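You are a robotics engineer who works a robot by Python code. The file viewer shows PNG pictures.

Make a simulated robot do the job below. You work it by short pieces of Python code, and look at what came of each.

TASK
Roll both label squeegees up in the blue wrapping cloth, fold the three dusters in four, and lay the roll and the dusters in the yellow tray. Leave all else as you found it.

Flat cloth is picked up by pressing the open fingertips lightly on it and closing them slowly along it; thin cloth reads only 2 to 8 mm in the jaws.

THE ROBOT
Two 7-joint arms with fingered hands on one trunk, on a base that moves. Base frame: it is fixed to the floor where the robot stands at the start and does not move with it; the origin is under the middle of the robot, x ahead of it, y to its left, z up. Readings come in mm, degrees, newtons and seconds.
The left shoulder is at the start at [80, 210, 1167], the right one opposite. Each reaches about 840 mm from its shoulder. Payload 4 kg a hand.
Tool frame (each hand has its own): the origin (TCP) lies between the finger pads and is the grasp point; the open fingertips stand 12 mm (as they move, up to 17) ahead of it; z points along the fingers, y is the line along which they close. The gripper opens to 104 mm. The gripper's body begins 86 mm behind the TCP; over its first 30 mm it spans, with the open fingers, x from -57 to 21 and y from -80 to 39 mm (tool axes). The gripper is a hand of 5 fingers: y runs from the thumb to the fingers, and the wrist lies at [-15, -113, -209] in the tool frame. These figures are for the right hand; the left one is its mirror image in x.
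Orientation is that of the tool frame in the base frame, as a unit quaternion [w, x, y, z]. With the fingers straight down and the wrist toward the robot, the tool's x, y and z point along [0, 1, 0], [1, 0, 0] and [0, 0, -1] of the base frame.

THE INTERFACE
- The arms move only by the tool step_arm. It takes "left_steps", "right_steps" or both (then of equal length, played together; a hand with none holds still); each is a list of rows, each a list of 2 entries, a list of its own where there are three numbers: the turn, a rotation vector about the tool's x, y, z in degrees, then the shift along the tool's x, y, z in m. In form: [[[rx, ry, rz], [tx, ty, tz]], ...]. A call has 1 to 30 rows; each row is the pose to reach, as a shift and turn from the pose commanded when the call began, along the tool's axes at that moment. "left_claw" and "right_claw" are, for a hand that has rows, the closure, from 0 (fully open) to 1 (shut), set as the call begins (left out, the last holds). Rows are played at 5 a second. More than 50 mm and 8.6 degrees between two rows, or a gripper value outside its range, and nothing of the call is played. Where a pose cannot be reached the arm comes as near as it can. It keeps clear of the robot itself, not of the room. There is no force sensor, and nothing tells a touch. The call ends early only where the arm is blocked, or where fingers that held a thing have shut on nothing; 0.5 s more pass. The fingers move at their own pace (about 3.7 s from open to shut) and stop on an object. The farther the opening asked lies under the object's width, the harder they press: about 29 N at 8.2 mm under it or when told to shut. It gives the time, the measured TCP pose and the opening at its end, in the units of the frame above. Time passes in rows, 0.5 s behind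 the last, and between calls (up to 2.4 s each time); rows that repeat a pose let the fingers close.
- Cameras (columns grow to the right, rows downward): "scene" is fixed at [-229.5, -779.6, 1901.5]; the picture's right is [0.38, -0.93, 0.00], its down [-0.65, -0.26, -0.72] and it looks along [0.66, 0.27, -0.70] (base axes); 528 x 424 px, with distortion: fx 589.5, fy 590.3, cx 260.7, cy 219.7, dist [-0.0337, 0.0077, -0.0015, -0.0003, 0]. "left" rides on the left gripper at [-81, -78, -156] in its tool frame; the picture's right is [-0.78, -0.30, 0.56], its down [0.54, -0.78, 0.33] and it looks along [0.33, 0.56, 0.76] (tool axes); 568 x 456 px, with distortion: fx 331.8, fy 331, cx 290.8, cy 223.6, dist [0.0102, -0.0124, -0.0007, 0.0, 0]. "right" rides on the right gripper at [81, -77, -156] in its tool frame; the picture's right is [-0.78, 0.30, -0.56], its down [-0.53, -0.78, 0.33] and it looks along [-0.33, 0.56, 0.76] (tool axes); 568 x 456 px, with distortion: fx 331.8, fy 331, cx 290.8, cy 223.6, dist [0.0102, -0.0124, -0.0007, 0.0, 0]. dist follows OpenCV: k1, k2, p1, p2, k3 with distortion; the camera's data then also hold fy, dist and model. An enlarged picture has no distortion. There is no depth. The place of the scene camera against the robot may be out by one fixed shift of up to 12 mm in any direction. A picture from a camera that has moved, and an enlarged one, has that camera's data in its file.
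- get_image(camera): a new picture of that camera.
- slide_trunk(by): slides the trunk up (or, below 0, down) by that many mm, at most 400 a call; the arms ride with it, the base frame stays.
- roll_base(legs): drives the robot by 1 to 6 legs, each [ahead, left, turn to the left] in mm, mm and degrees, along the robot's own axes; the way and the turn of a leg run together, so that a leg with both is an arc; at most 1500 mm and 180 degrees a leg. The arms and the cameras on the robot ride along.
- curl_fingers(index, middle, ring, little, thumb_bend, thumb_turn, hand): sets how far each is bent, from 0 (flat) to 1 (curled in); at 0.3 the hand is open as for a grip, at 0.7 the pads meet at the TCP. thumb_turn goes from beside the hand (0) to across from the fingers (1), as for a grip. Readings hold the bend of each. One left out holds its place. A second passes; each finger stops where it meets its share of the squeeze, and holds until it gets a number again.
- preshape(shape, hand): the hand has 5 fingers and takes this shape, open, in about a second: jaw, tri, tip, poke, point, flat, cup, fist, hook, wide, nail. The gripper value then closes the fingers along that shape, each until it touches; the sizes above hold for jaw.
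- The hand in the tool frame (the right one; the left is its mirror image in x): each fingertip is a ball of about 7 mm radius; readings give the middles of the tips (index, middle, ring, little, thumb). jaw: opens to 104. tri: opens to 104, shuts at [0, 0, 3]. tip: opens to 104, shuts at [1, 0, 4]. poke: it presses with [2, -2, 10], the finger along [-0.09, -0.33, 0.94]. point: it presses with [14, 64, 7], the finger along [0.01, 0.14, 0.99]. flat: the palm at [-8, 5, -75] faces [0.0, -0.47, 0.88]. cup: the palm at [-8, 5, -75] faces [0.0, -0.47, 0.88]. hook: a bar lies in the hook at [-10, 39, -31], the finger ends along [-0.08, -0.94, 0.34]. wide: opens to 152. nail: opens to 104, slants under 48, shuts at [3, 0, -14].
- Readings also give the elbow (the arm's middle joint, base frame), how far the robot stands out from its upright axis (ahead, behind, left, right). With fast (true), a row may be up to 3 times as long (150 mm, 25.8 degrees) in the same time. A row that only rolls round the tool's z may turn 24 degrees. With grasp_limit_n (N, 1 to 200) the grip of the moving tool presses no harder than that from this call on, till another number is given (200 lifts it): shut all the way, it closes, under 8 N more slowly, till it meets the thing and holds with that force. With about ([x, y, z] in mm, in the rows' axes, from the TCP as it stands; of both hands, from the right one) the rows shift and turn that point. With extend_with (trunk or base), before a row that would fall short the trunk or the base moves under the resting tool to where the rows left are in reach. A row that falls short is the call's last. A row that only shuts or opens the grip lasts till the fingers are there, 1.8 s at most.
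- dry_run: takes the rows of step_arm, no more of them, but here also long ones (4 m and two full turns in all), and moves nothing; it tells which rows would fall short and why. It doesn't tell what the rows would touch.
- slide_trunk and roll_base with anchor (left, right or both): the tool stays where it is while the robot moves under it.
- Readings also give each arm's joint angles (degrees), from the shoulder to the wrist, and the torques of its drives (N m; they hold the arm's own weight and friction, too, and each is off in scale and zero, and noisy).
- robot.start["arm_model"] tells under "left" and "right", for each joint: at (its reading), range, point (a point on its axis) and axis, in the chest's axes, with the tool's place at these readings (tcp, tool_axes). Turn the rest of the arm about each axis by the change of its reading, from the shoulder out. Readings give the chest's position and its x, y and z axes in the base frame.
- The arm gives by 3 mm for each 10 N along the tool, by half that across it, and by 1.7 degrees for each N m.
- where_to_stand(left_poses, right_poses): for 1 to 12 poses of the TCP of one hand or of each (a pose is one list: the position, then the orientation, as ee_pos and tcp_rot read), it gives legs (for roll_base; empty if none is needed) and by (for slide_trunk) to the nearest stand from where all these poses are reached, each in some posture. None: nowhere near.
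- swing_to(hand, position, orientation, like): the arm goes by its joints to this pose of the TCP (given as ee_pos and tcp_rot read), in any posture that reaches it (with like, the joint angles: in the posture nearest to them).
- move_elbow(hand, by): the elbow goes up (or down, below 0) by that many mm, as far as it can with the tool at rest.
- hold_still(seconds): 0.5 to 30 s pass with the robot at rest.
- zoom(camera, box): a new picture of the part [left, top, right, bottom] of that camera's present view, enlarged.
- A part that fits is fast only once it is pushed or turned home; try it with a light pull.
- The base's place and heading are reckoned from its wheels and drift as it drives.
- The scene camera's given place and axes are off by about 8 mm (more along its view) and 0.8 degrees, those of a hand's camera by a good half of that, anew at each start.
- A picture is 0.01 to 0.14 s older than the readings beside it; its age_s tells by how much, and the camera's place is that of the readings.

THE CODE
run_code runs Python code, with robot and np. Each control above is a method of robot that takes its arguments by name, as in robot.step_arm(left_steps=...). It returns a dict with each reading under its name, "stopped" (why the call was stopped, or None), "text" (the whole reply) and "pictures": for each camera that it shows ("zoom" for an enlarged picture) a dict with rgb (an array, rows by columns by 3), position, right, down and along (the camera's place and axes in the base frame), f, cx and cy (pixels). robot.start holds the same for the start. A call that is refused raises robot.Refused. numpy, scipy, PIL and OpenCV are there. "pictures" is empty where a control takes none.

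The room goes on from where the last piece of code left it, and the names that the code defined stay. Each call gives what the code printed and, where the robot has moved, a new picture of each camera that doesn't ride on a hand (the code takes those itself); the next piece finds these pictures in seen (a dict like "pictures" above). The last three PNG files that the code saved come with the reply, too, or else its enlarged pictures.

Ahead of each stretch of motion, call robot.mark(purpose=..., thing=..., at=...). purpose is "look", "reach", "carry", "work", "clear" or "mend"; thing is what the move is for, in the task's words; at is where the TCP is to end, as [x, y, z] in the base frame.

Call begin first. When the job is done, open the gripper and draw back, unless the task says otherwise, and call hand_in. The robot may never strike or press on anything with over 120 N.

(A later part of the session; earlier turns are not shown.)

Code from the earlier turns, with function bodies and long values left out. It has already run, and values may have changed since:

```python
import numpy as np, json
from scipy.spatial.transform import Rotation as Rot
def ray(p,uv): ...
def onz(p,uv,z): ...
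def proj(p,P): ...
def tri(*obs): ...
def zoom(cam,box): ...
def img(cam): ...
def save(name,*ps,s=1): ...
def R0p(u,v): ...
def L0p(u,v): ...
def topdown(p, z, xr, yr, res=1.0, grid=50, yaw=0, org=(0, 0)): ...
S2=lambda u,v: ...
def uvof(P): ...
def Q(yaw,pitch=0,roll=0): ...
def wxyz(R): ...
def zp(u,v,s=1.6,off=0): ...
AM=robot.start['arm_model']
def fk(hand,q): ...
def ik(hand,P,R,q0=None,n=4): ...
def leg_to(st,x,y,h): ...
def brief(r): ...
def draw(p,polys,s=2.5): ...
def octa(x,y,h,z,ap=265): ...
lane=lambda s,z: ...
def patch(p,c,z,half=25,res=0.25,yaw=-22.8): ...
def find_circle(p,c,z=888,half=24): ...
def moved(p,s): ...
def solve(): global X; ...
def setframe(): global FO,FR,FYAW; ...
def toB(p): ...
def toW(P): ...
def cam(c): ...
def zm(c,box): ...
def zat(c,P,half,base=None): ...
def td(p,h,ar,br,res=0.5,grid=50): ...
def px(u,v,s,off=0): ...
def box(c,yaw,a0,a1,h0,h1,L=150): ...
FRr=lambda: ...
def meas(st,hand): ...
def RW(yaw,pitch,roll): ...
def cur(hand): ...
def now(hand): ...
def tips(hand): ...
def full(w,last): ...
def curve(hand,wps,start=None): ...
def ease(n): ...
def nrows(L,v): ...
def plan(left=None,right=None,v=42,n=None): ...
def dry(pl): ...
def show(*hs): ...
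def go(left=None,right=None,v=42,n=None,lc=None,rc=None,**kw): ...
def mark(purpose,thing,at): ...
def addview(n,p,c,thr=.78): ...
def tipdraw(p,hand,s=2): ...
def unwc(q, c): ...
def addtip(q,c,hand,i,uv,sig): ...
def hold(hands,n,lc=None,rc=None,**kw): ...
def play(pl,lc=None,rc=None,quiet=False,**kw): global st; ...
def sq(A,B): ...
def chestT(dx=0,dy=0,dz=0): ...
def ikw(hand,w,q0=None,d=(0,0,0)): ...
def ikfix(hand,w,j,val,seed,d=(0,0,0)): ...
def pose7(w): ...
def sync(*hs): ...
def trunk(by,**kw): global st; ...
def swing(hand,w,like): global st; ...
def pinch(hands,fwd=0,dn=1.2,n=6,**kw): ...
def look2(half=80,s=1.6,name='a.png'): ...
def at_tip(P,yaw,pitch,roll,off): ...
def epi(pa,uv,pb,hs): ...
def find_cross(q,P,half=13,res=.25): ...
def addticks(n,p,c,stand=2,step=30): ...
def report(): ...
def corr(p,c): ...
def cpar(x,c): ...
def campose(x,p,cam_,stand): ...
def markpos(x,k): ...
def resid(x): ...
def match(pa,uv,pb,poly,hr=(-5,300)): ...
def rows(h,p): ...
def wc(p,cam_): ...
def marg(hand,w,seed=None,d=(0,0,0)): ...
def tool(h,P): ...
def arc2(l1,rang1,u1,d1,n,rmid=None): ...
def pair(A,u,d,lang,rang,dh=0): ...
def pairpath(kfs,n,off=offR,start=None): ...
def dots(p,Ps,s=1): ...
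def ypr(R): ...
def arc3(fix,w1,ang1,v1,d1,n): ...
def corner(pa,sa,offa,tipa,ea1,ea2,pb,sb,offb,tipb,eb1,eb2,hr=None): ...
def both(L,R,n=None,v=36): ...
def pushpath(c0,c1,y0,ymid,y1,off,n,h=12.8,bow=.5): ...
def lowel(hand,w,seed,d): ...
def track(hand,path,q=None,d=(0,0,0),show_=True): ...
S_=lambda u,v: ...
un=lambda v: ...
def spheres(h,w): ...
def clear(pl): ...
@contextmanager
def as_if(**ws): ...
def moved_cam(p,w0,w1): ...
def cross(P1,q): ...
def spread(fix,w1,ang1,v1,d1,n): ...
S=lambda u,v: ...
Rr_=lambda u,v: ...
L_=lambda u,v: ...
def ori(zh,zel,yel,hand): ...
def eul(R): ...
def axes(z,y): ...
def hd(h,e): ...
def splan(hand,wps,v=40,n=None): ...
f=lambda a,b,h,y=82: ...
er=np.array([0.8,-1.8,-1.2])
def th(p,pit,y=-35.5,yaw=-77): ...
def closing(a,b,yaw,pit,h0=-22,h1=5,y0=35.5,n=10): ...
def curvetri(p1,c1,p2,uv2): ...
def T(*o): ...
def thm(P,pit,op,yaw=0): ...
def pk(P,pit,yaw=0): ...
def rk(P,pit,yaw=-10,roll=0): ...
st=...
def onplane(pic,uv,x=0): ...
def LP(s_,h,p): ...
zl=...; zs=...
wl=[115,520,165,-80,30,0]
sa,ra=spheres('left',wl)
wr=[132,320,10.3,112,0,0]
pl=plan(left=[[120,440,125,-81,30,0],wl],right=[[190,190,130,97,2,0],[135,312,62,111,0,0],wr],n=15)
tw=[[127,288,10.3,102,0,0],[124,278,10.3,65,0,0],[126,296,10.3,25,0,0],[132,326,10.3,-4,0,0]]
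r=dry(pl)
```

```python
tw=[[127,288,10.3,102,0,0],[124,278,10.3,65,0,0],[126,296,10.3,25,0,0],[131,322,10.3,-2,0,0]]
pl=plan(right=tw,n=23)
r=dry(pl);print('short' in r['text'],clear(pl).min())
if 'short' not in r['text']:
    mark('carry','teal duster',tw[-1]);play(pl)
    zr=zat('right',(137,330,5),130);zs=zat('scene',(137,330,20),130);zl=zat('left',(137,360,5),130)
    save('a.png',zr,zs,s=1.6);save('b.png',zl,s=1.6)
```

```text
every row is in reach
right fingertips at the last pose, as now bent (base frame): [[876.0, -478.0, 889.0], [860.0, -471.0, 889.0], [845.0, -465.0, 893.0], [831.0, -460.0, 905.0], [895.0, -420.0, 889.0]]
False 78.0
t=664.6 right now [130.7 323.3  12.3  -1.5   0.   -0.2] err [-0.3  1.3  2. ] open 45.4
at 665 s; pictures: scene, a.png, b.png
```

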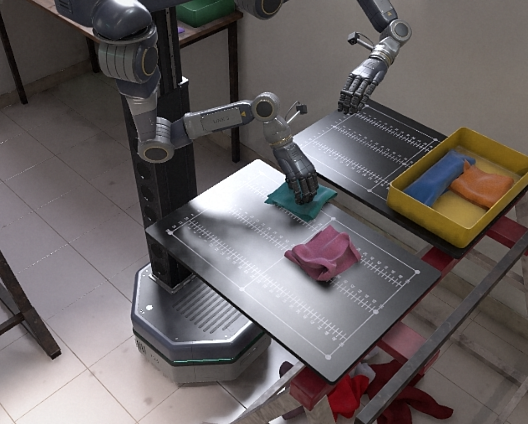

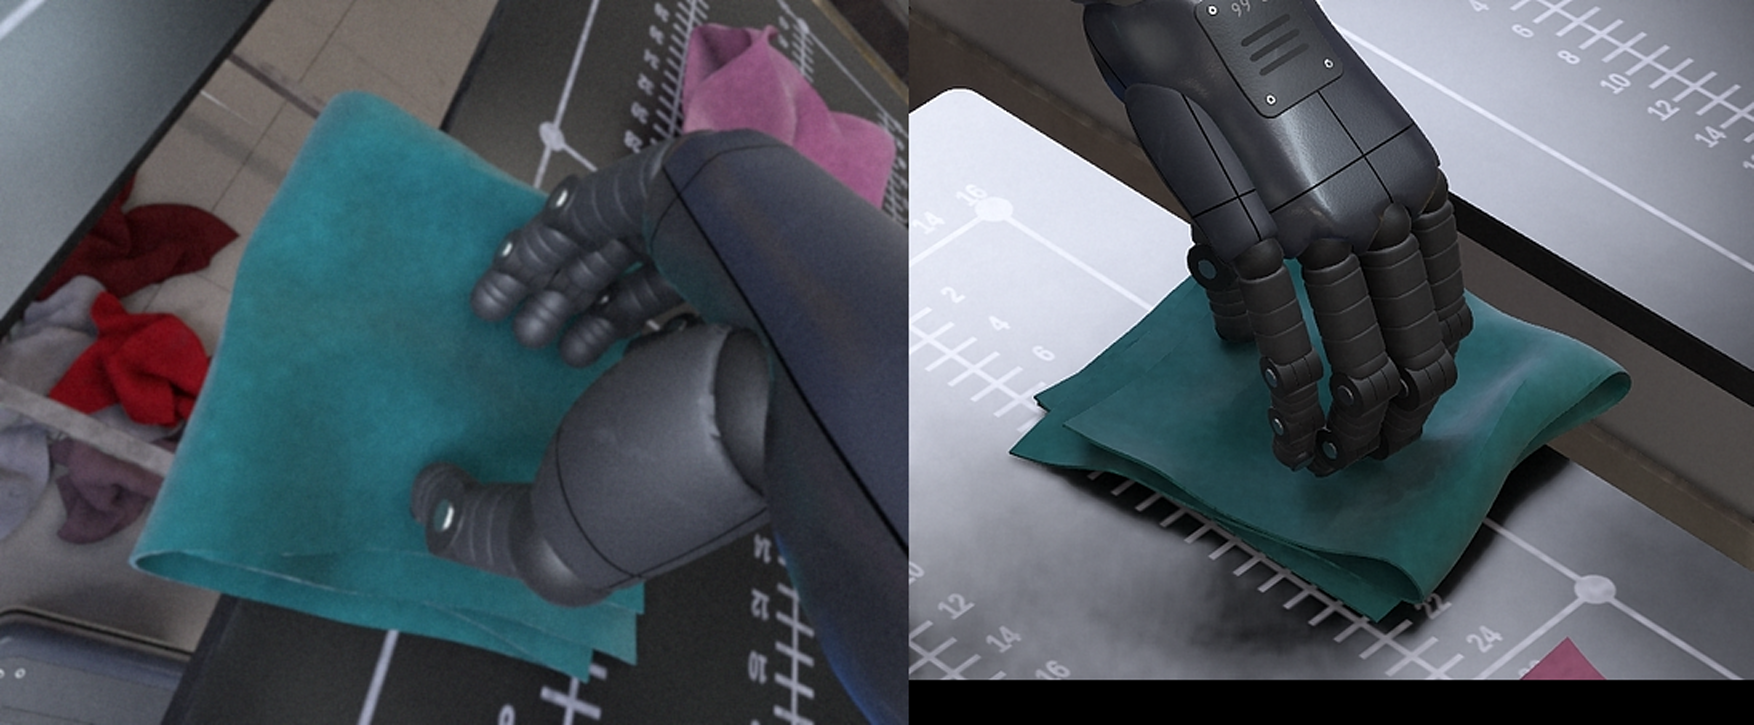

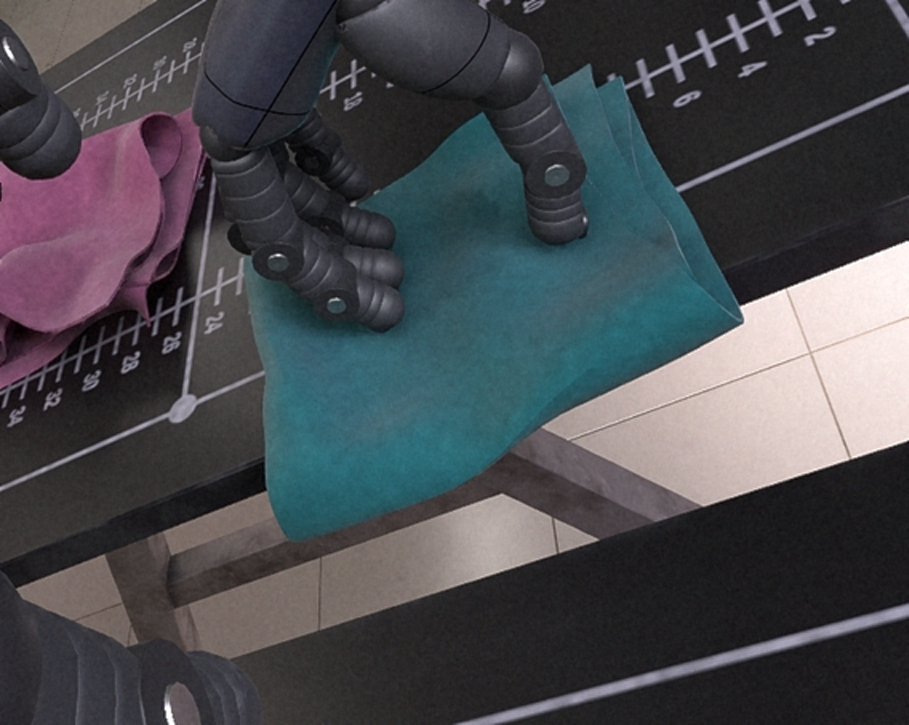

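```python
print('near end',T((zl,px(742,320,1.6)),(zr,px(133,560,1.6)))[:2])
print('far end',T((zl,px(295,538,1.6)),(zs,px(1631,378,1.6,909)))[:2])
print('mid',[onz(zr,px(235,290,1.6),h).round().tolist() for h in (0,8,15)],[onz(zr,px(200,410,1.6),h).round().tolist() for h in (0,8,15)],[onz(zl,px(530,430,1.6),h).round().tolist() for h in (-5,0,8)])
for nm,a_,b_ in [('c2',(637,664),(1010,455)),('c1',(643,612),(1064,424)),('c3',(585,680),(1036,400))]:
    print(nm,T((zr,px(*a_,1.6)),(zs,px(*b_,1.6,909)))[:2])
print('loops',[onz(zs,px(*uv,1.6,909),h).round().tolist() for uv,h in [((1422,598),5),((1380,622),0)]])
ps=zat('scene',(315,205,15),100);pl_=zat('left',(315,215,15),110);pr=zat('right',(315,205,15),120)
save('a.png',pl_,ps,s=1.6);save('b.png',pr,s=1.6)
```

```text
near end (array([ 62., 383.,   4.]), [1.7, 1.7])
far end (array([196., 399.,   0.]), [2.8, 2.8])
mid [[126.0, 393.0, 0.0], [123.0, 393.0, 8.0], [120.0, 394.0, 15.0]] [[96.0, 386.0, 0.0], [94.0, 387.0, 8.0], [93.0, 387.0, 15.0]] [[122.0, 384.0, -5.0], [120.0, 389.0, 0.0], [116.0, 397.0, 8.0]]
c2 (array([ 84., 240.,  -1.]), [1.2, 1.2])
c1 (array([ 95., 252.,  11.]), [1.0, 1.0])
c3 (array([ 75., 261.,   2.]), [1.1, 1.1])
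loops [[219.0, 276.0, 5.0], [214.0, 264.0, 0.0]]
at 665 s; pictures: a.png, b.png
```

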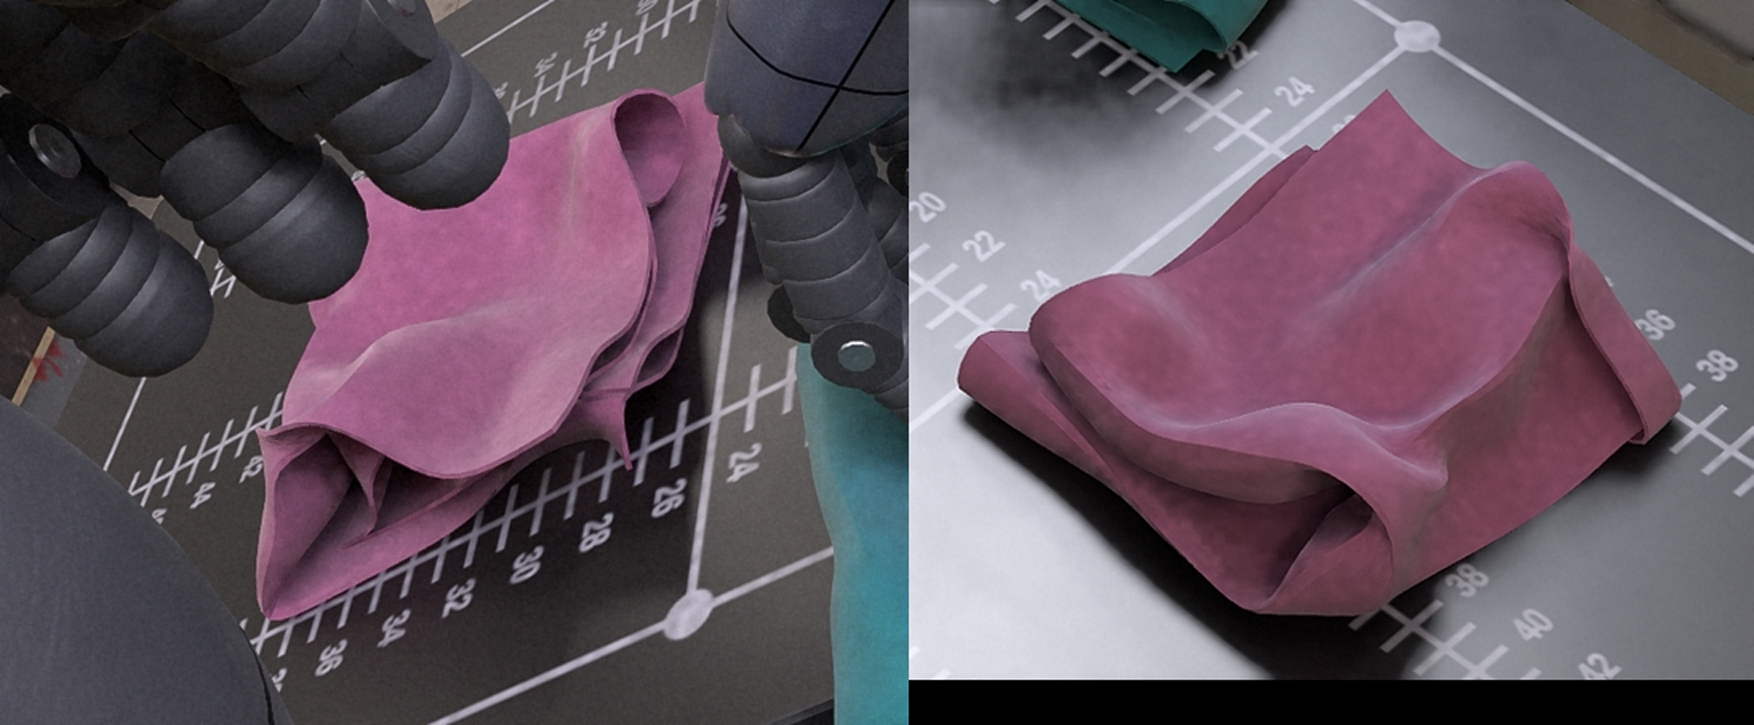

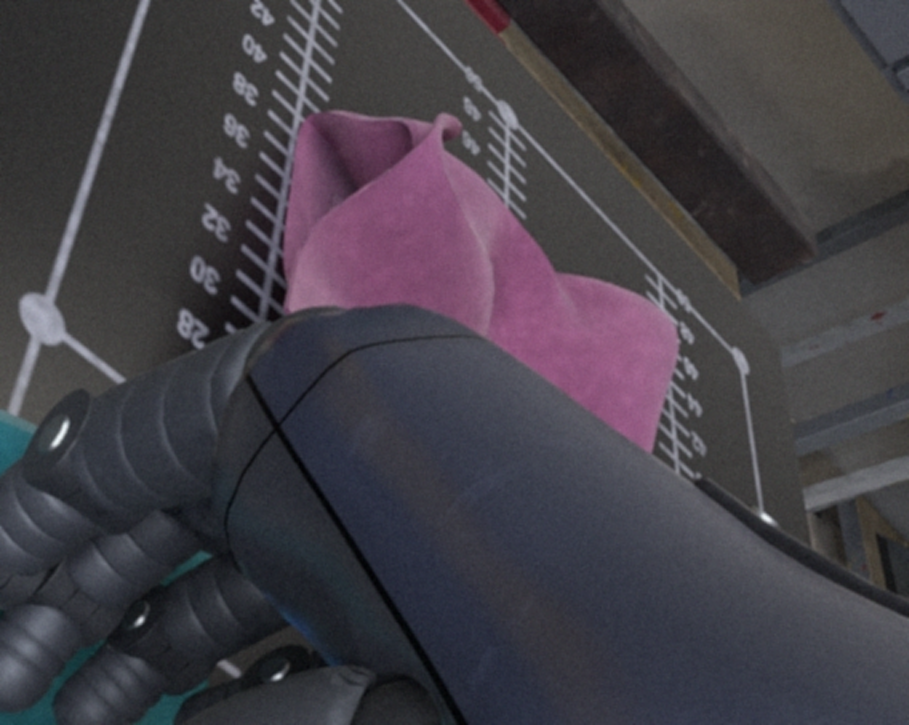

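```python
Y=-46;yw=-82
wps=[[120,440,115,-81,30,0],th((124,412,30),30,Y,yw),th((125,405,5),29,Y,yw),th((125.5,402,-9),29,Y,yw),th((126.5,396,-18),31,Y,yw),th((127.5,385,-23),36,Y,yw),th((129,371.5,-22),41,Y,yw)]
wr=[285,165,115,-3,0,0]
pa=plan(left=wps[:2],right=[[140,308,55,-2,0,0],[215,220,112,-2,0,0],wr],n=11)
print(clear(pa),marg('right',wr)[0])
r=dry(pa);print('short' in r['text'])
```

```text
[ 73.  64.  62.  70.  81.  96. 112. 128. 144. 155. 161.] -11
right hand would fall short: row 11 (row 11: joint 1, 2 at its end (1 is at the shoulder); short by 11.0 mm and 0.0 degrees; another posture of the arm reaches the last pose; with extend_with the robot looks for a place from which the rows are in reach)
left fingertips at the last pose, as now bent (base frame): [[895.0, -450.0, 958.0], [891.0, -466.0, 958.0], [889.0, -482.0, 962.0], [892.0, -498.0, 973.0], [971.0, -474.0, 913.0]]
right fingertips at the last pose, as now bent (base frame): [[673.0, -563.0, 994.0], [657.0, -556.0, 994.0], [642.0, -550.0, 998.0], [628.0, -544.0, 1010.0], [693.0, -506.0, 995.0]]
True
at 665 s; pictures: scene
```

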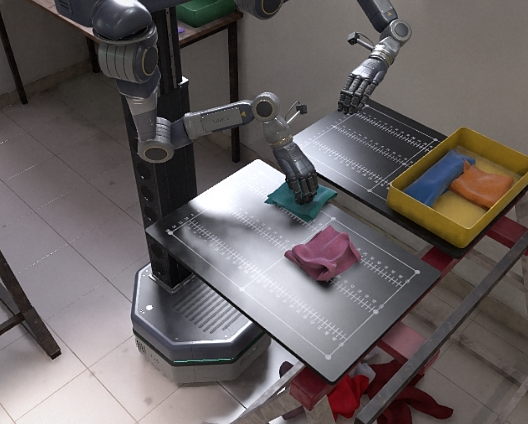

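```python
print(st['right_joint angles'],AM['right']['range'],toW(np.array(st['right_elbow'])).round())
for w in ([285,165,115,-3,0,0],[315,203,100,0,0,0],[315,203,12,0,0,0],[315,203,12,15,0,0],[290,190,100,25,0,0],[250,322,12,100,0,0],[250,322,12,115,0,0]):
    print(w,marg('right',w),marg('right',w,seed=[23,32,-62,87,3,-75,45])[0])
```

```text
[70.2, -18.7, -115.2, 99.9, -43.7, -80.7, 44.0] [[-107.0, 107.0], [-66.0, 124.0], [-147.0, 147.0], [2.0, 147.0], [-164.0, 164.0], [-115.0, 115.0], [-172.0, 172.0]] [-189.  119.  114.]
[285, 165, 115, -3, 0, 0] (-11, array([107., -66., -90., 106., -50., -62., -28.]), array([-94., 319., 277.])) 20
[315, 203, 100, 0, 0, 0] (-19, array([107., -66., -90.,  98., -52., -57., -24.]), array([-94., 320., 278.])) 26
[315, 203, 12, 0, 0, 0] (-15, array([107., -50., -90.,  89., -40., -52., -16.]), array([-104.,  275.,  207.])) 40
[315, 203, 12, 15, 0, 0] (-27, array([107., -46., -90.,  92., -25., -57., -35.]), array([-107.,  263.,  192.])) 47
[290, 190, 100, 25, 0, 0] (-35, array([107., -59., -90., 106., -30., -72., -54.]), array([-98., 303., 246.])) 34
[250, 322, 12, 100, 0, 0] (53, array([ 16.,  58., -80.,  64.,  89., -62., -60.]), array([104., -27., 242.])) 52
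[250, 322, 12, 115, 0, 0] (49, array([ 11.,  66., -88.,  54., 106., -66., -79.]), array([130.,  -7., 279.])) 47
at 665 s; pictures: none, as the robot has not moved
```

```python
cands={'A':[[140,305,55,8,0,0],[190,220,105,45,0,0],[270,140,120,50,0,0]],
       'B':[[140,305,55,5,0,-5],[200,225,100,25,0,-12],[280,160,110,25,0,-10]],
       'C':[[140,305,55,10,0,0],[170,220,100,60,0,0],[250,110,130,70,3,0]]}
for k,wp in cands.items():
    p_=plan(right=wp,n=13);r=dry(p_);q,E=track('right',p_['right'])
    p3=plan(right=wp+[[315,203,12,15,0,0]],n=24);r3=dry(p3)
    print(k,'short' in r['text'],'short' in r3['text'])
```

```text
right hand would fall short: row 9, 10, 11, 12, 13 (row 9: joint 1 at its end (1 is at the shoulder); short by 3.0 mm and 0.0 degrees; another posture of the arm reaches the last pose; with extend_with the robot looks for a place from which the rows are in reach)
right fingertips at the last pose, as now bent (base frame): [[682.0, -533.0, 999.0], [667.0, -541.0, 999.0], [653.0, -550.0, 1003.0], [640.0, -558.0, 1015.0], [649.0, -483.0, 1000.0]]
right lowest elbow [-187.  119.  114.] last [-106.  270.  201.] [107. -48. -90. 116. -14. -90. -76.]
right hand would fall short: row 12, 13, 14, 15, 16, 17, 18, 19, 20, 21, 22, 23, 24 (row 12: joint 1 at its end (1 is at the shoulder); short by 11.0 mm and 1.0 degrees; another posture of the arm reaches the last pose; with extend_with the robot looks for a place from which the rows are in reach)
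right fingertips at the last pose, as now bent (base frame): [[706.0, -605.0, 891.0], [689.0, -603.0, 891.0], [673.0, -603.0, 895.0], [658.0, -602.0, 907.0], [708.0, -545.0, 892.0]]
A True True
right hand would fall short: row 12, 13 (row 12: joint 1, 2 at its end (1 is at the shoulder); short by 10.0 mm and 1.0 degrees; another posture of the arm reaches the last pose; with extend_with the robot looks for a place from which the rows are in reach)
right fingertips at the last pose, as now bent (base frame): [[684.0, -556.0, 988.0], [667.0, -557.0, 991.0], [652.0, -559.0, 998.0], [640.0, -561.0, 1012.0], [676.0, -496.0, 990.0]]
right lowest elbow [-190.  124.  116.] last [-97. 308. 255.] [107. -61. -90. 109. -36. -69. -61.]
right hand would fall short: row 16, 17, 18, 19, 20, 21, 22, 23, 24 (row 16: joint 1 at its end (1 is at the shoulder); short by 11.0 mm and 0.0 degrees; another posture of the arm reaches the last pose; with extend_with the robot looks for a place from which the rows are in reach)
right fingertips at the last pose, as now bent (base frame): [[706.0, -605.0, 891.0], [689.0, -603.0, 891.0], [673.0, -603.0, 895.0], [658.0, -602.0, 907.0], [708.0, -545.0, 892.0]]
B True True
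right hand would fall short: row 9, 10, 11, 12, 13 (row 9: joint 1 at its end (1 is at the shoulder); short by 11.0 mm and 2.0 degrees; another posture of the arm reaches the last pose; with extend_with the robot looks for a place from which the rows are in reach)
right fingertips at the last pose, as now bent (base frame): [[668.0, -495.0, 1010.0], [657.0, -508.0, 1010.0], [647.0, -521.0, 1014.0], [637.0, -532.0, 1027.0], [620.0, -459.0, 1008.0]]
right lowest elbow [-141.  122.  110.] last [-141.  122.  110.] [107. -14. -90. 120.  28. -99. -73.]
right hand would fall short: row 11, 12, 13, 14, 15, 16, 17, 18, 19, 20, 21, 22, 23, 24 (row 11: joint 1 at its end (1 is at the shoulder); short by 15.0 mm and 3.0 degrees; another posture of the arm reaches the last pose; with extend_with the robot looks for a place from which the rows are in reach)
right fingertips at the last pose, as now bent (base frame): [[706.0, -605.0, 891.0], [689.0, -603.0, 891.0], [673.0, -603.0, 895.0], [658.0, -602.0, 907.0], [708.0, -545.0, 892.0]]
C True True
at 665 s; pictures: scene
```

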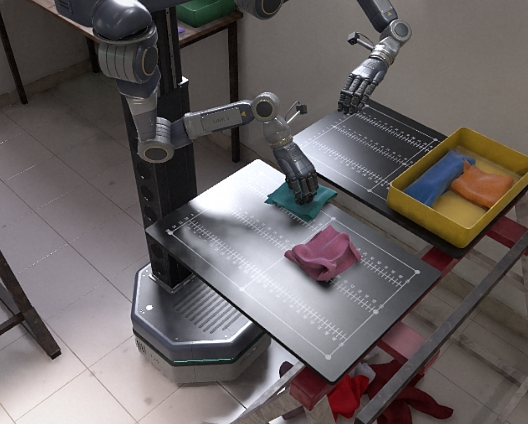

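```python
wu=[150,285,95,2,0,0]
p_=plan(right=[[134,317,50,-1,0,0],wu],n=6);r=dry(p_);print('short' in r['text'])
q0,E=track('right',p_['right'])
wr=[300,175,110,10,0,0]
m,q1,e1=marg('right',wr,seed=[23,32,-62,87,3,-75,45]);print(m,q1,e1)
c,Rc=chestT()
for t in np.linspace(0,1,9):
    q=q0*(1-t)+q1*t;p,R_,J=fk('right',q)
    print(round(t,2),toW(c+Rc@p).round(),np.round(eul(FRr().inv()*Rot.from_matrix(Rc@R_))),toW(c+Rc@J[3]).round())
```

```text
every row is in reach
right fingertips at the last pose, as now bent (base frame): [[837.0, -482.0, 973.0], [821.0, -476.0, 973.0], [805.0, -472.0, 977.0], [791.0, -468.0, 989.0], [852.0, -424.0, 974.0]]
False
right lowest elbow [-191.  125.  116.] last [-191.  172.  133.] [  78.  -28. -114.  113.  -43.  -87.   19.]
27 [ 26.  36. -52. 101.  15. -88.  26.] [  9. -31. 153.]
0.0 [150. 285.  95.] [2. 0. 0.] [-191.  172.  133.]
0.12 [135. 263.  47.] [ 5. -5. -3.] [-192.  131.  118.]
0.25 [131. 234.  12.] [ 7. -8. -6.] [-184.   91.  108.]
0.38 [139. 203.  -9.] [  8. -10.  -8.] [-166.   53.  103.]
0.5 [160. 176. -14.] [  8. -11.  -9.] [-141.   21.  103.]
0.62 [189. 157.  -5.] [  8. -10.  -9.] [-109.   -5.  108.]
0.75 [225. 151.  19.] [ 8. -8. -7.] [-72. -22. 118.]
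0.88 [263. 158.  58.] [ 9. -4. -4.] [-32. -31. 133.]
1.0 [296. 180. 110.] [11. -0. -0.] [  9. -30. 153.]
at 665 s; pictures: scene
```

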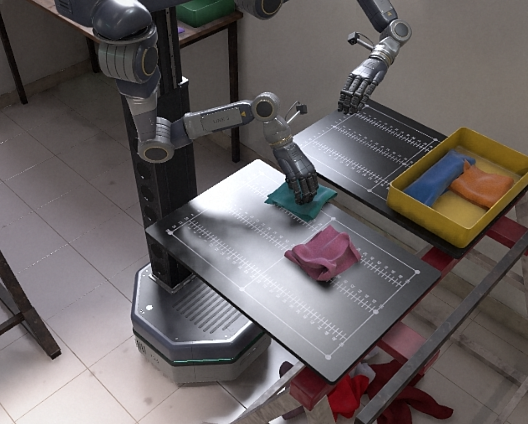

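```python
wu=[150,280,135,2,0,0];wr=[300,165,135,10,0,0]
p_=plan(right=[[134,317,50,-1,0,0],wu],n=7);r=dry(p_);print('short' in r['text'],clear(p_).min())
m,q1,e1=marg('right',wr,seed=[23,32,-62,87,3,-75,45]);print(m,q1,e1)
if 'short' not in r['text']:
    mark('clear','teal duster',wu);play(p_)
    mark('reach','pink duster',wr)
    try: swing('right',wr,q1)
    except robot.Refused as e: print('refused',e)
    save('a.png',cam('right'),zat('scene',(220,270,20),200),s=1.6)
```

```text
every row is in reach
right fingertips at the last pose, as now bent (base frame): [[832.0, -480.0, 1013.0], [816.0, -474.0, 1013.0], [801.0, -470.0, 1017.0], [786.0, -466.0, 1029.0], [848.0, -422.0, 1014.0]]
False 77.0
23 [ 26.  38. -48. 102.  17. -92.  25.] [ 19. -32. 159.]
t=666.4 right now [149.1 280.9 135.3   1.7  -0.    0. ] err [-0.9  0.9  0.3] open 45.8
t=670.2 right now [300.1 165.2 134.6  10.2  -0.2  -0.4] err [ 0.1  0.2 -0.4] open 45.8
[26.0, 39.3, -49.8, 102.9, 17.1, -92.4, 25.9] [ 21.4 -38.1 160.4]
at 670 s; pictures: scene, a.png
```

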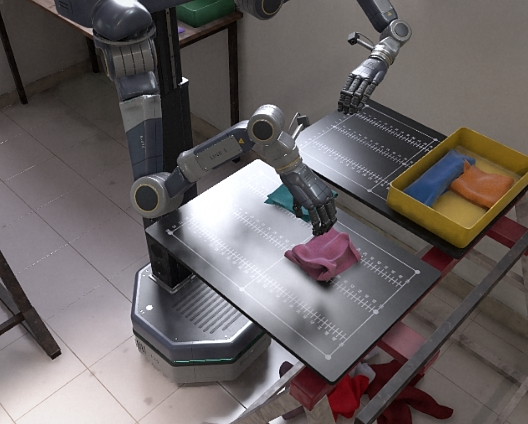

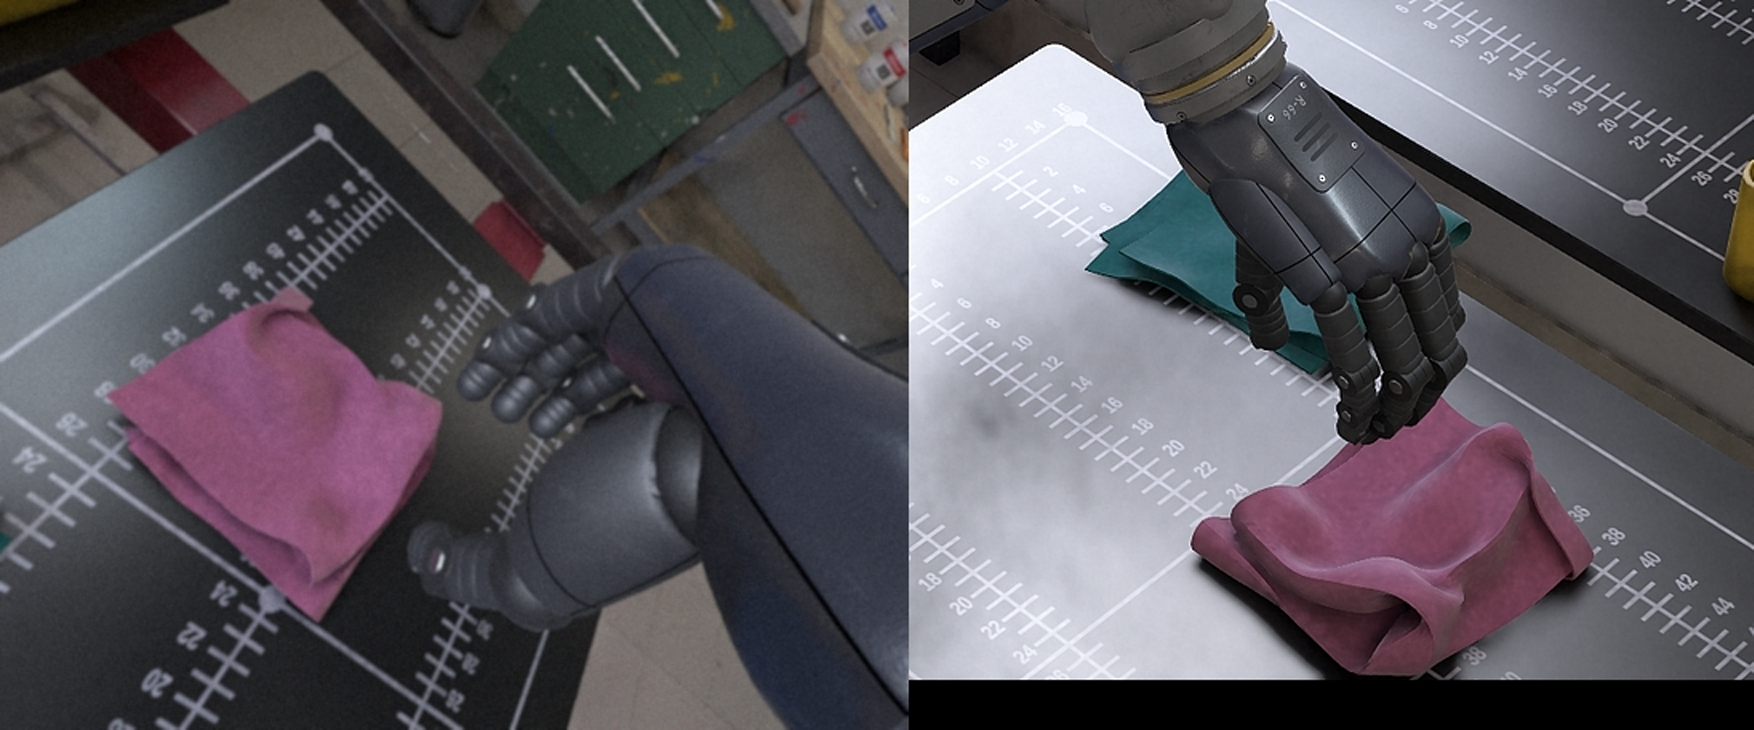

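```python
zl=zat('left',(137,360,5),130)
print(onz(zl,px(742,320,1.6),4).round())
Y=-46;yw=-82
wps=[[120,440,115,-81,30,0],th((124,412,32),30,Y,yw),th((125,405,5),29,Y,yw),th((125.5,402,-9),29,Y,yw),th((126.5,396,-18),31,Y,yw),th((127.5,385,-23),36,Y,yw),th((129,371.5,-22),41,Y,yw)]
pa=plan(left=wps,n=20)
print(clear(pa).min())
for p_ in pa['left'][7:]:
    R_=RW(*p_[3:6]);T_=p_[:3]+R_.apply([0,Y,3]);F=p_[:3]+R_.apply([0,-Y,3])
    u=(430-T_[1])/.99;v=-2-T_[2];pp=np.radians(p_[4])
    print(T_.round(),F.round(),round(u*np.cos(pp)-v*np.sin(pp),1),round(u*np.sin(pp)+v*np.cos(pp)))
r=dry(pa);print('short' in r['text'],er)
save('a.png',zl,s=1.6)
```

```text
[ 60. 383.   4.]
182.0
[116. 463.  79.] [128. 385. 125.] 11.5 -87
[118. 450.  70.] [129. 371. 116.] 18.8 -72
[120. 436.  60.] [131. 357. 106.] 25.4 -57
[122. 424.  49.] [133. 345.  95.] 30.4 -41
[123. 415.  35.] [134. 336.  81.] 31.9 -24
[124. 410.  19.] [135. 330.  65.] 28.4 -9
[124. 406.   3.] [135. 327.  48.] 23.6 7
[125. 401. -13.] [136. 322.  33.] 19.9 24
[126. 394. -19.] [137. 317.  31.] 21.6 34
[127. 387. -22.] [137. 313.  32.] 23.5 41
[127. 381. -22.] [137. 309.  35.] 26.5 47
[128. 376. -21.] [138. 306.  38.] 29.3 50
[128. 373. -21.] [138. 305.  40.] 30.9 52
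every row is in reach
left fingertips at the last pose, as now bent (base frame): [[866.0, -442.0, 920.0], [862.0, -458.0, 920.0], [860.0, -474.0, 924.0], [865.0, -491.0, 933.0], [932.0, -464.0, 861.0]]
False [ 0.8 -1.8 -1.2]
at 670 s; pictures: scene, a.png
```

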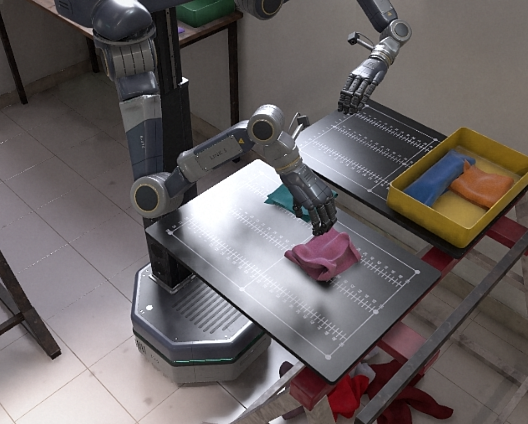

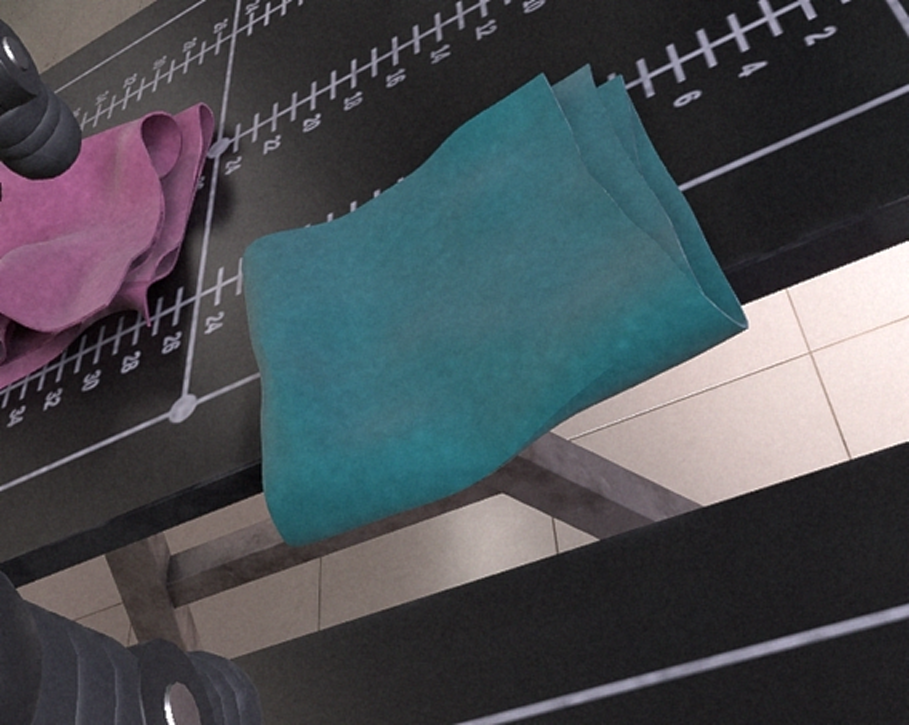

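```python
er=np.array([-.3,.4,-.7])
wps=[[120,440,115,-81,30,0],th((124,412,32),30,Y,yw),th((125,406,5),29,Y,yw),th((125.5,403,-9),29,Y,yw),th((126.5,397,-18),31,Y,yw),th((127.5,386,-23),36,Y,yw),th((129,371.5,-22),41,Y,yw)]
pa=plan(left=wps,n=20)
r=dry(pa);print('short' in r['text'])
mark('reach','teal duster',wps[-1]);play(pa)
save('a.png',zat('left',(128,370,-5),90),zat('scene',(135,350,10),130),s=1.6)
print(tips('left').round())
```

```text
every row is in reach
left fingertips at the last pose, as now bent (base frame): [[863.0, -442.0, 919.0], [859.0, -459.0, 919.0], [857.0, -474.0, 923.0], [863.0, -491.0, 932.0], [929.0, -464.0, 861.0]]
False
t=675.0 left now [134.  339.1  10.2 -82.   40.8   0.2] err [ 0.2  0.4 -0.9] open 75.8
[[133. 302.  37.]
 [150. 304.  37.]
 [166. 309.  41.]
 [179. 319.  49.]
 [129. 371. -22.]]
at 675 s; pictures: scene, a.png
```

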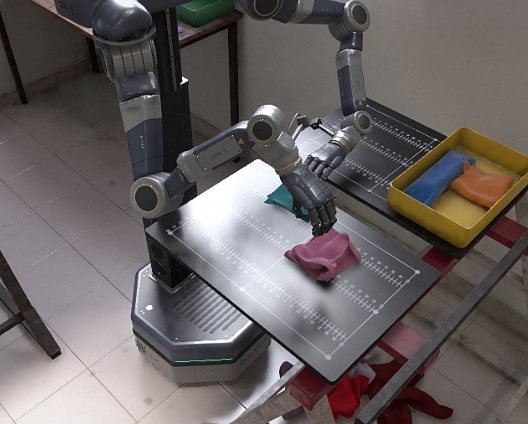

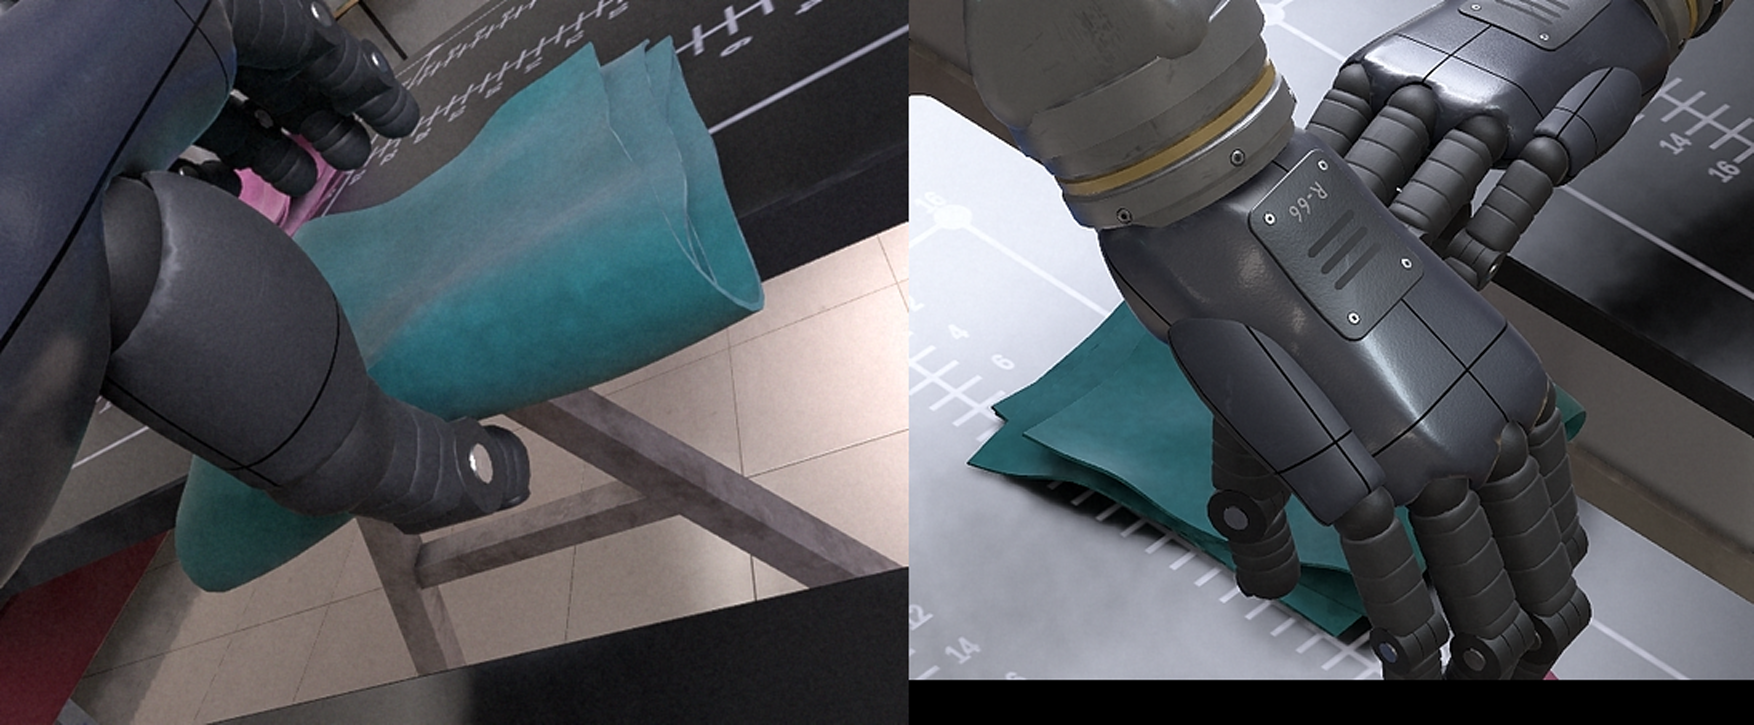

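```python
cl=closing(129,371.5,-82,41,h0=-22,h1=5,y0=46,n=14)
mark('reach','teal duster',cl[-1])
play({'left':cl},lc=1,grasp_limit_n=10)
save('a.png',zat('left',(129,372,10),90),zat('right',(135,350,10),130),s=1.6)
print(tips('left').round())
```

```text
t=678.3 left now [129.8 367.8  12.4 -81.9  40.8   0.4] err [-0.1  0.8 -0.8] open 0.0
[[124. 360.  11.]
 [141. 363.  10.]
 [158. 371.  13.]
 [175. 349.  50.]
 [128. 375.   0.]]
at 678 s; pictures: scene, a.png
```

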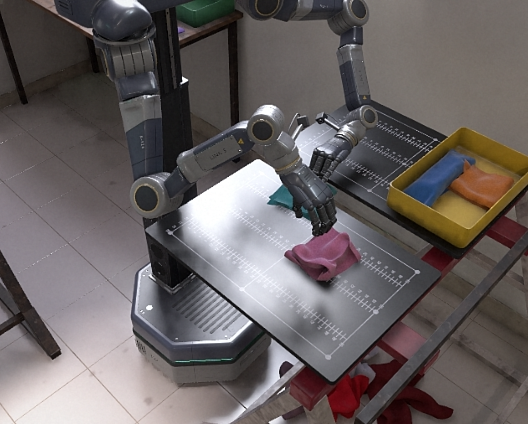

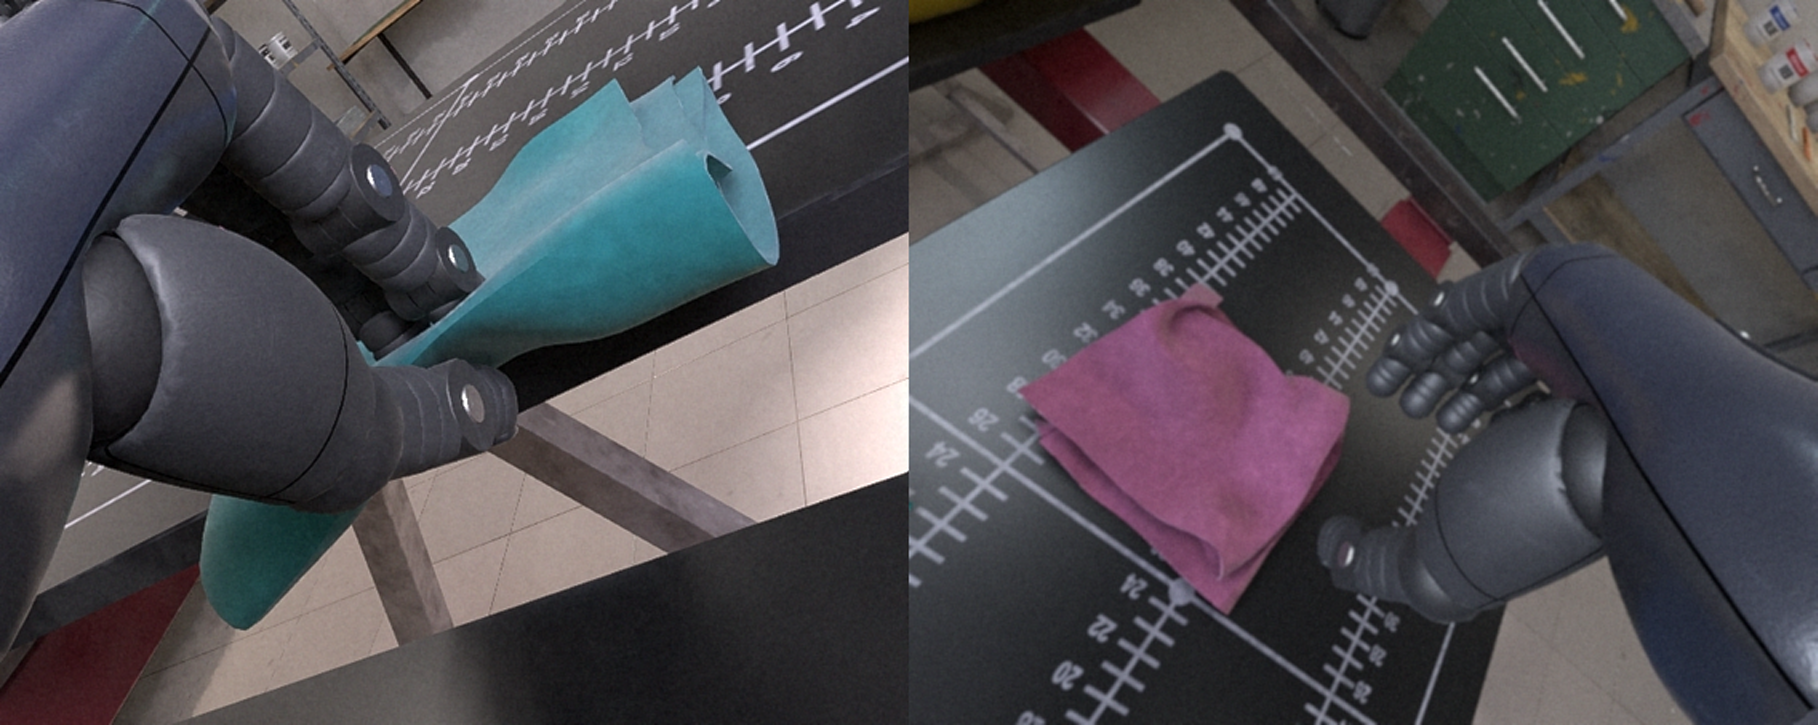

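```python
w=[200,410,190,-55,12,0]
pl={'left':splan('left',[[132,360,60,-82,35,0],[145,355,125,-76,22,0],w],v=32)}
print(len(pl['left']),clear(pl).min(),marg('left',w)[0])
r=dry(pl);print('short' in r['text'])
if 'short' not in r['text']:
    mark('carry','teal duster',[415,535,30]);play(pl)
    zs=zat('scene',(200,410,130),130);l=cam('left')
    save('a.png',l,zs,s=1.6)
```

```text
11 102.0 21
every row is in reach
left fingertips at the last pose, as now bent (base frame): [[933.0, -539.0, 1068.0], [938.0, -555.0, 1067.0], [945.0, -571.0, 1072.0], [911.0, -595.0, 1093.0], [951.0, -541.0, 1065.0]]
False
t=682.0 left now [199.7 410.2 190.1 -54.9  11.9   0.1] err [-0.3  0.2  0.1] open 0.0
at 683 s; pictures: scene, a.png
```

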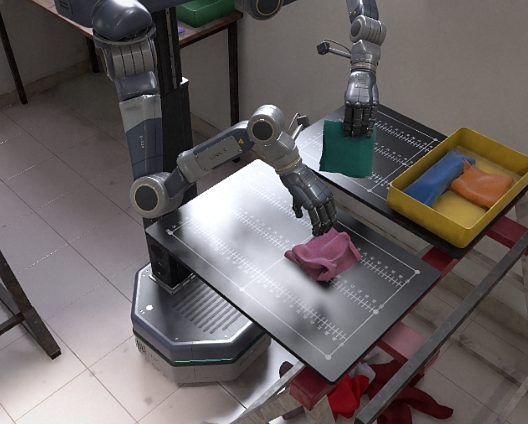

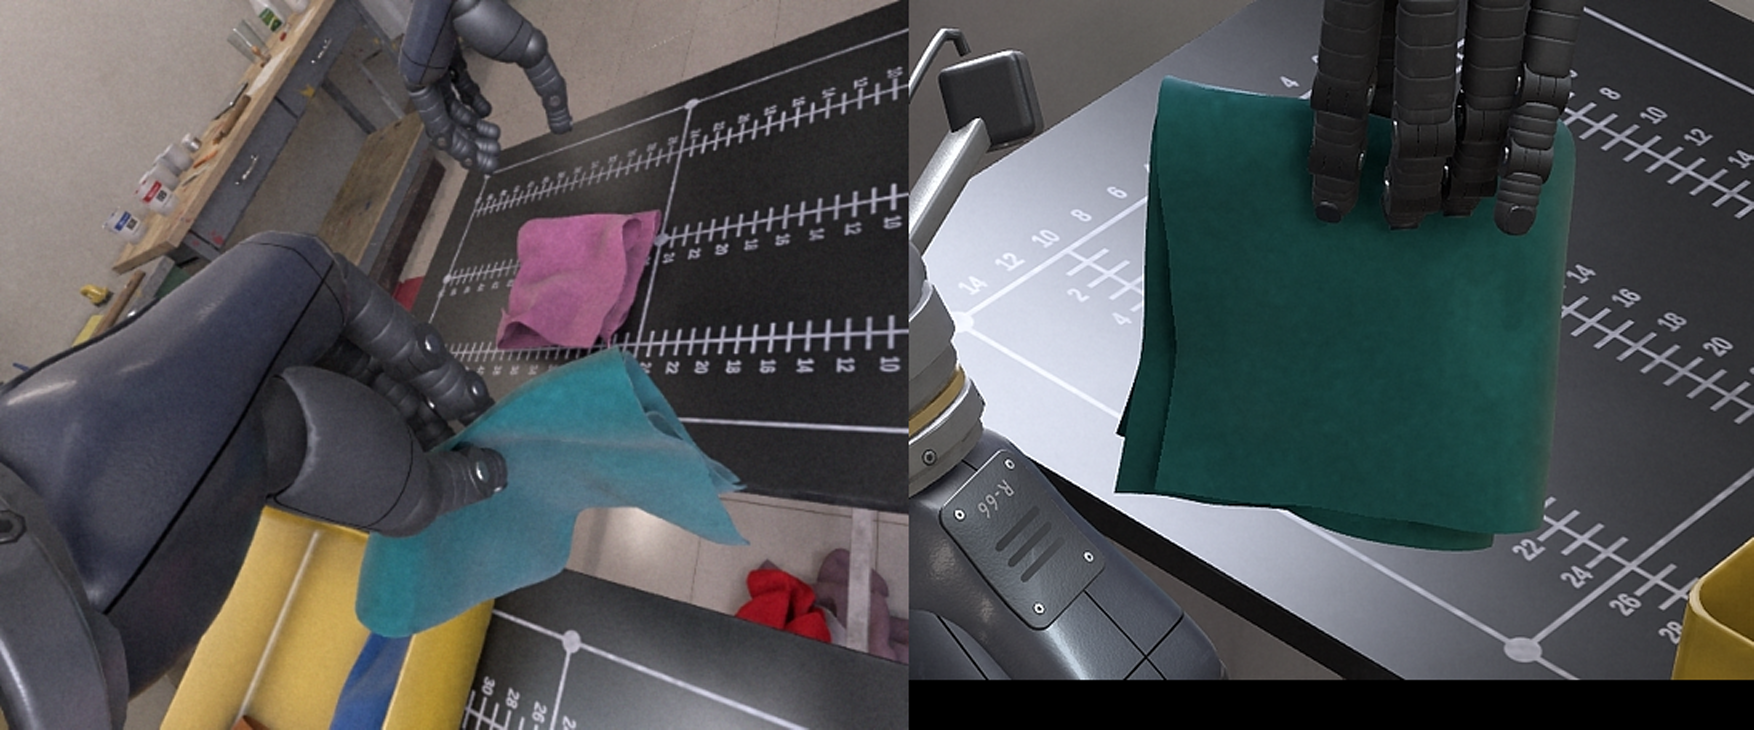

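```python
z=zat('left',(170,370,90),70);save('a.png',z,s=1.6)
print('c4',T((l,px(748,543,1.6)),(zs,px(1117,433,1.6,909))))
print('c2',T((l,px(747,486,1.6)),(zs,px(1115,491,1.6,909))))
print('spine near',T((l,px(617,349,1.6)),(zs,px(1163,77,1.6,909))))
print('spine far',T((l,px(372,630,1.6)),(zs,px(1570,125,1.6,909))))
print('low loop',T((l,px(568,568,1.6)),(zs,px(1493,546,1.6,909))))
for nm,uv in dict(c1=(1157,487),toploop=(1540,528),low=(1493,546),lowmid=(1400,548)).items():
    print(nm,[onplane(zs,px(*uv,1.6,909),0).tolist() if False else None][:0],[tool('left',onz(zs,px(*uv,1.6,909),h)).round().tolist() for h in (65,75,85)])
```

```text
c4 (array([135., 400.,  64.]), [5.3, 5.3], array([-59., -55., 117.]))
c2 (array([145., 378.,  59.]), [1.6, 1.6], array([-64., -32., 127.]))
spine near (array([139., 389., 210.]), [1.3, 1.3], array([-62., -13., -23.]))
spine far (array([223., 484., 185.]), [3.2, 3.2], array([ 61., -47.,  -4.]))
low loop (array([238., 440.,  51.]), [11.0, 11.0], array([ 49., -31., 136.]))
c1 [] [[-49.0, -28.0, 122.0], [-49.0, -14.0, 115.0], [-48.0, 0.0, 107.0]]
toploop [] [[72.0, -29.0, 122.0], [71.0, -15.0, 115.0], [70.0, -0.0, 107.0]]
low [] [[58.0, -18.0, 124.0], [57.0, -3.0, 117.0], [56.0, 11.0, 110.0]]
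lowmid [] [[29.0, -12.0, 125.0], [29.0, 2.0, 118.0], [28.0, 16.0, 111.0]]
at 683 s; pictures: a.png
```

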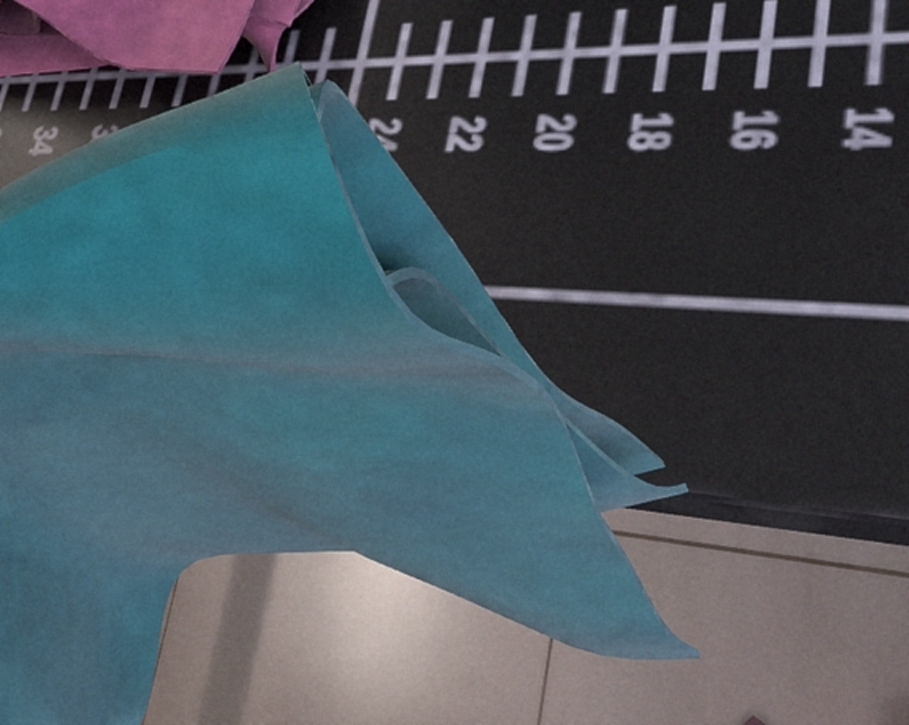

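```python
w=[578,535,178,0,22,0]
pl={'left':splan('left',[[320,485,216,-28,12,0],[470,532,216,-4,16,0],[555,535,208,0,20,0],w],v=38)}
print(len(pl['left']),clear(pl).min(),marg('left',w)[0])
r=dry(pl);print('short' in r['text'])
save('a.png',zat('scene',(600,540,40),220),s=1.6)
print([onz(cam('scene'),uv,h).round().tolist() for uv,h in [((487,268),0),((487,268),-100),((487,268),100)]])
```

```text
15 131.0 -6
every row is in reach
left fingertips at the last pose, as now bent (base frame): [[907.0, -942.0, 1059.0], [927.0, -949.0, 1057.0], [942.0, -953.0, 1061.0], [943.0, -990.0, 1089.0], [919.0, -931.0, 1053.0]]
False
[[609.0, 444.0, 0.0], [585.0, 544.0, -100.0], [634.0, 345.0, 100.0]]
at 683 s; pictures: scene, a.png
```

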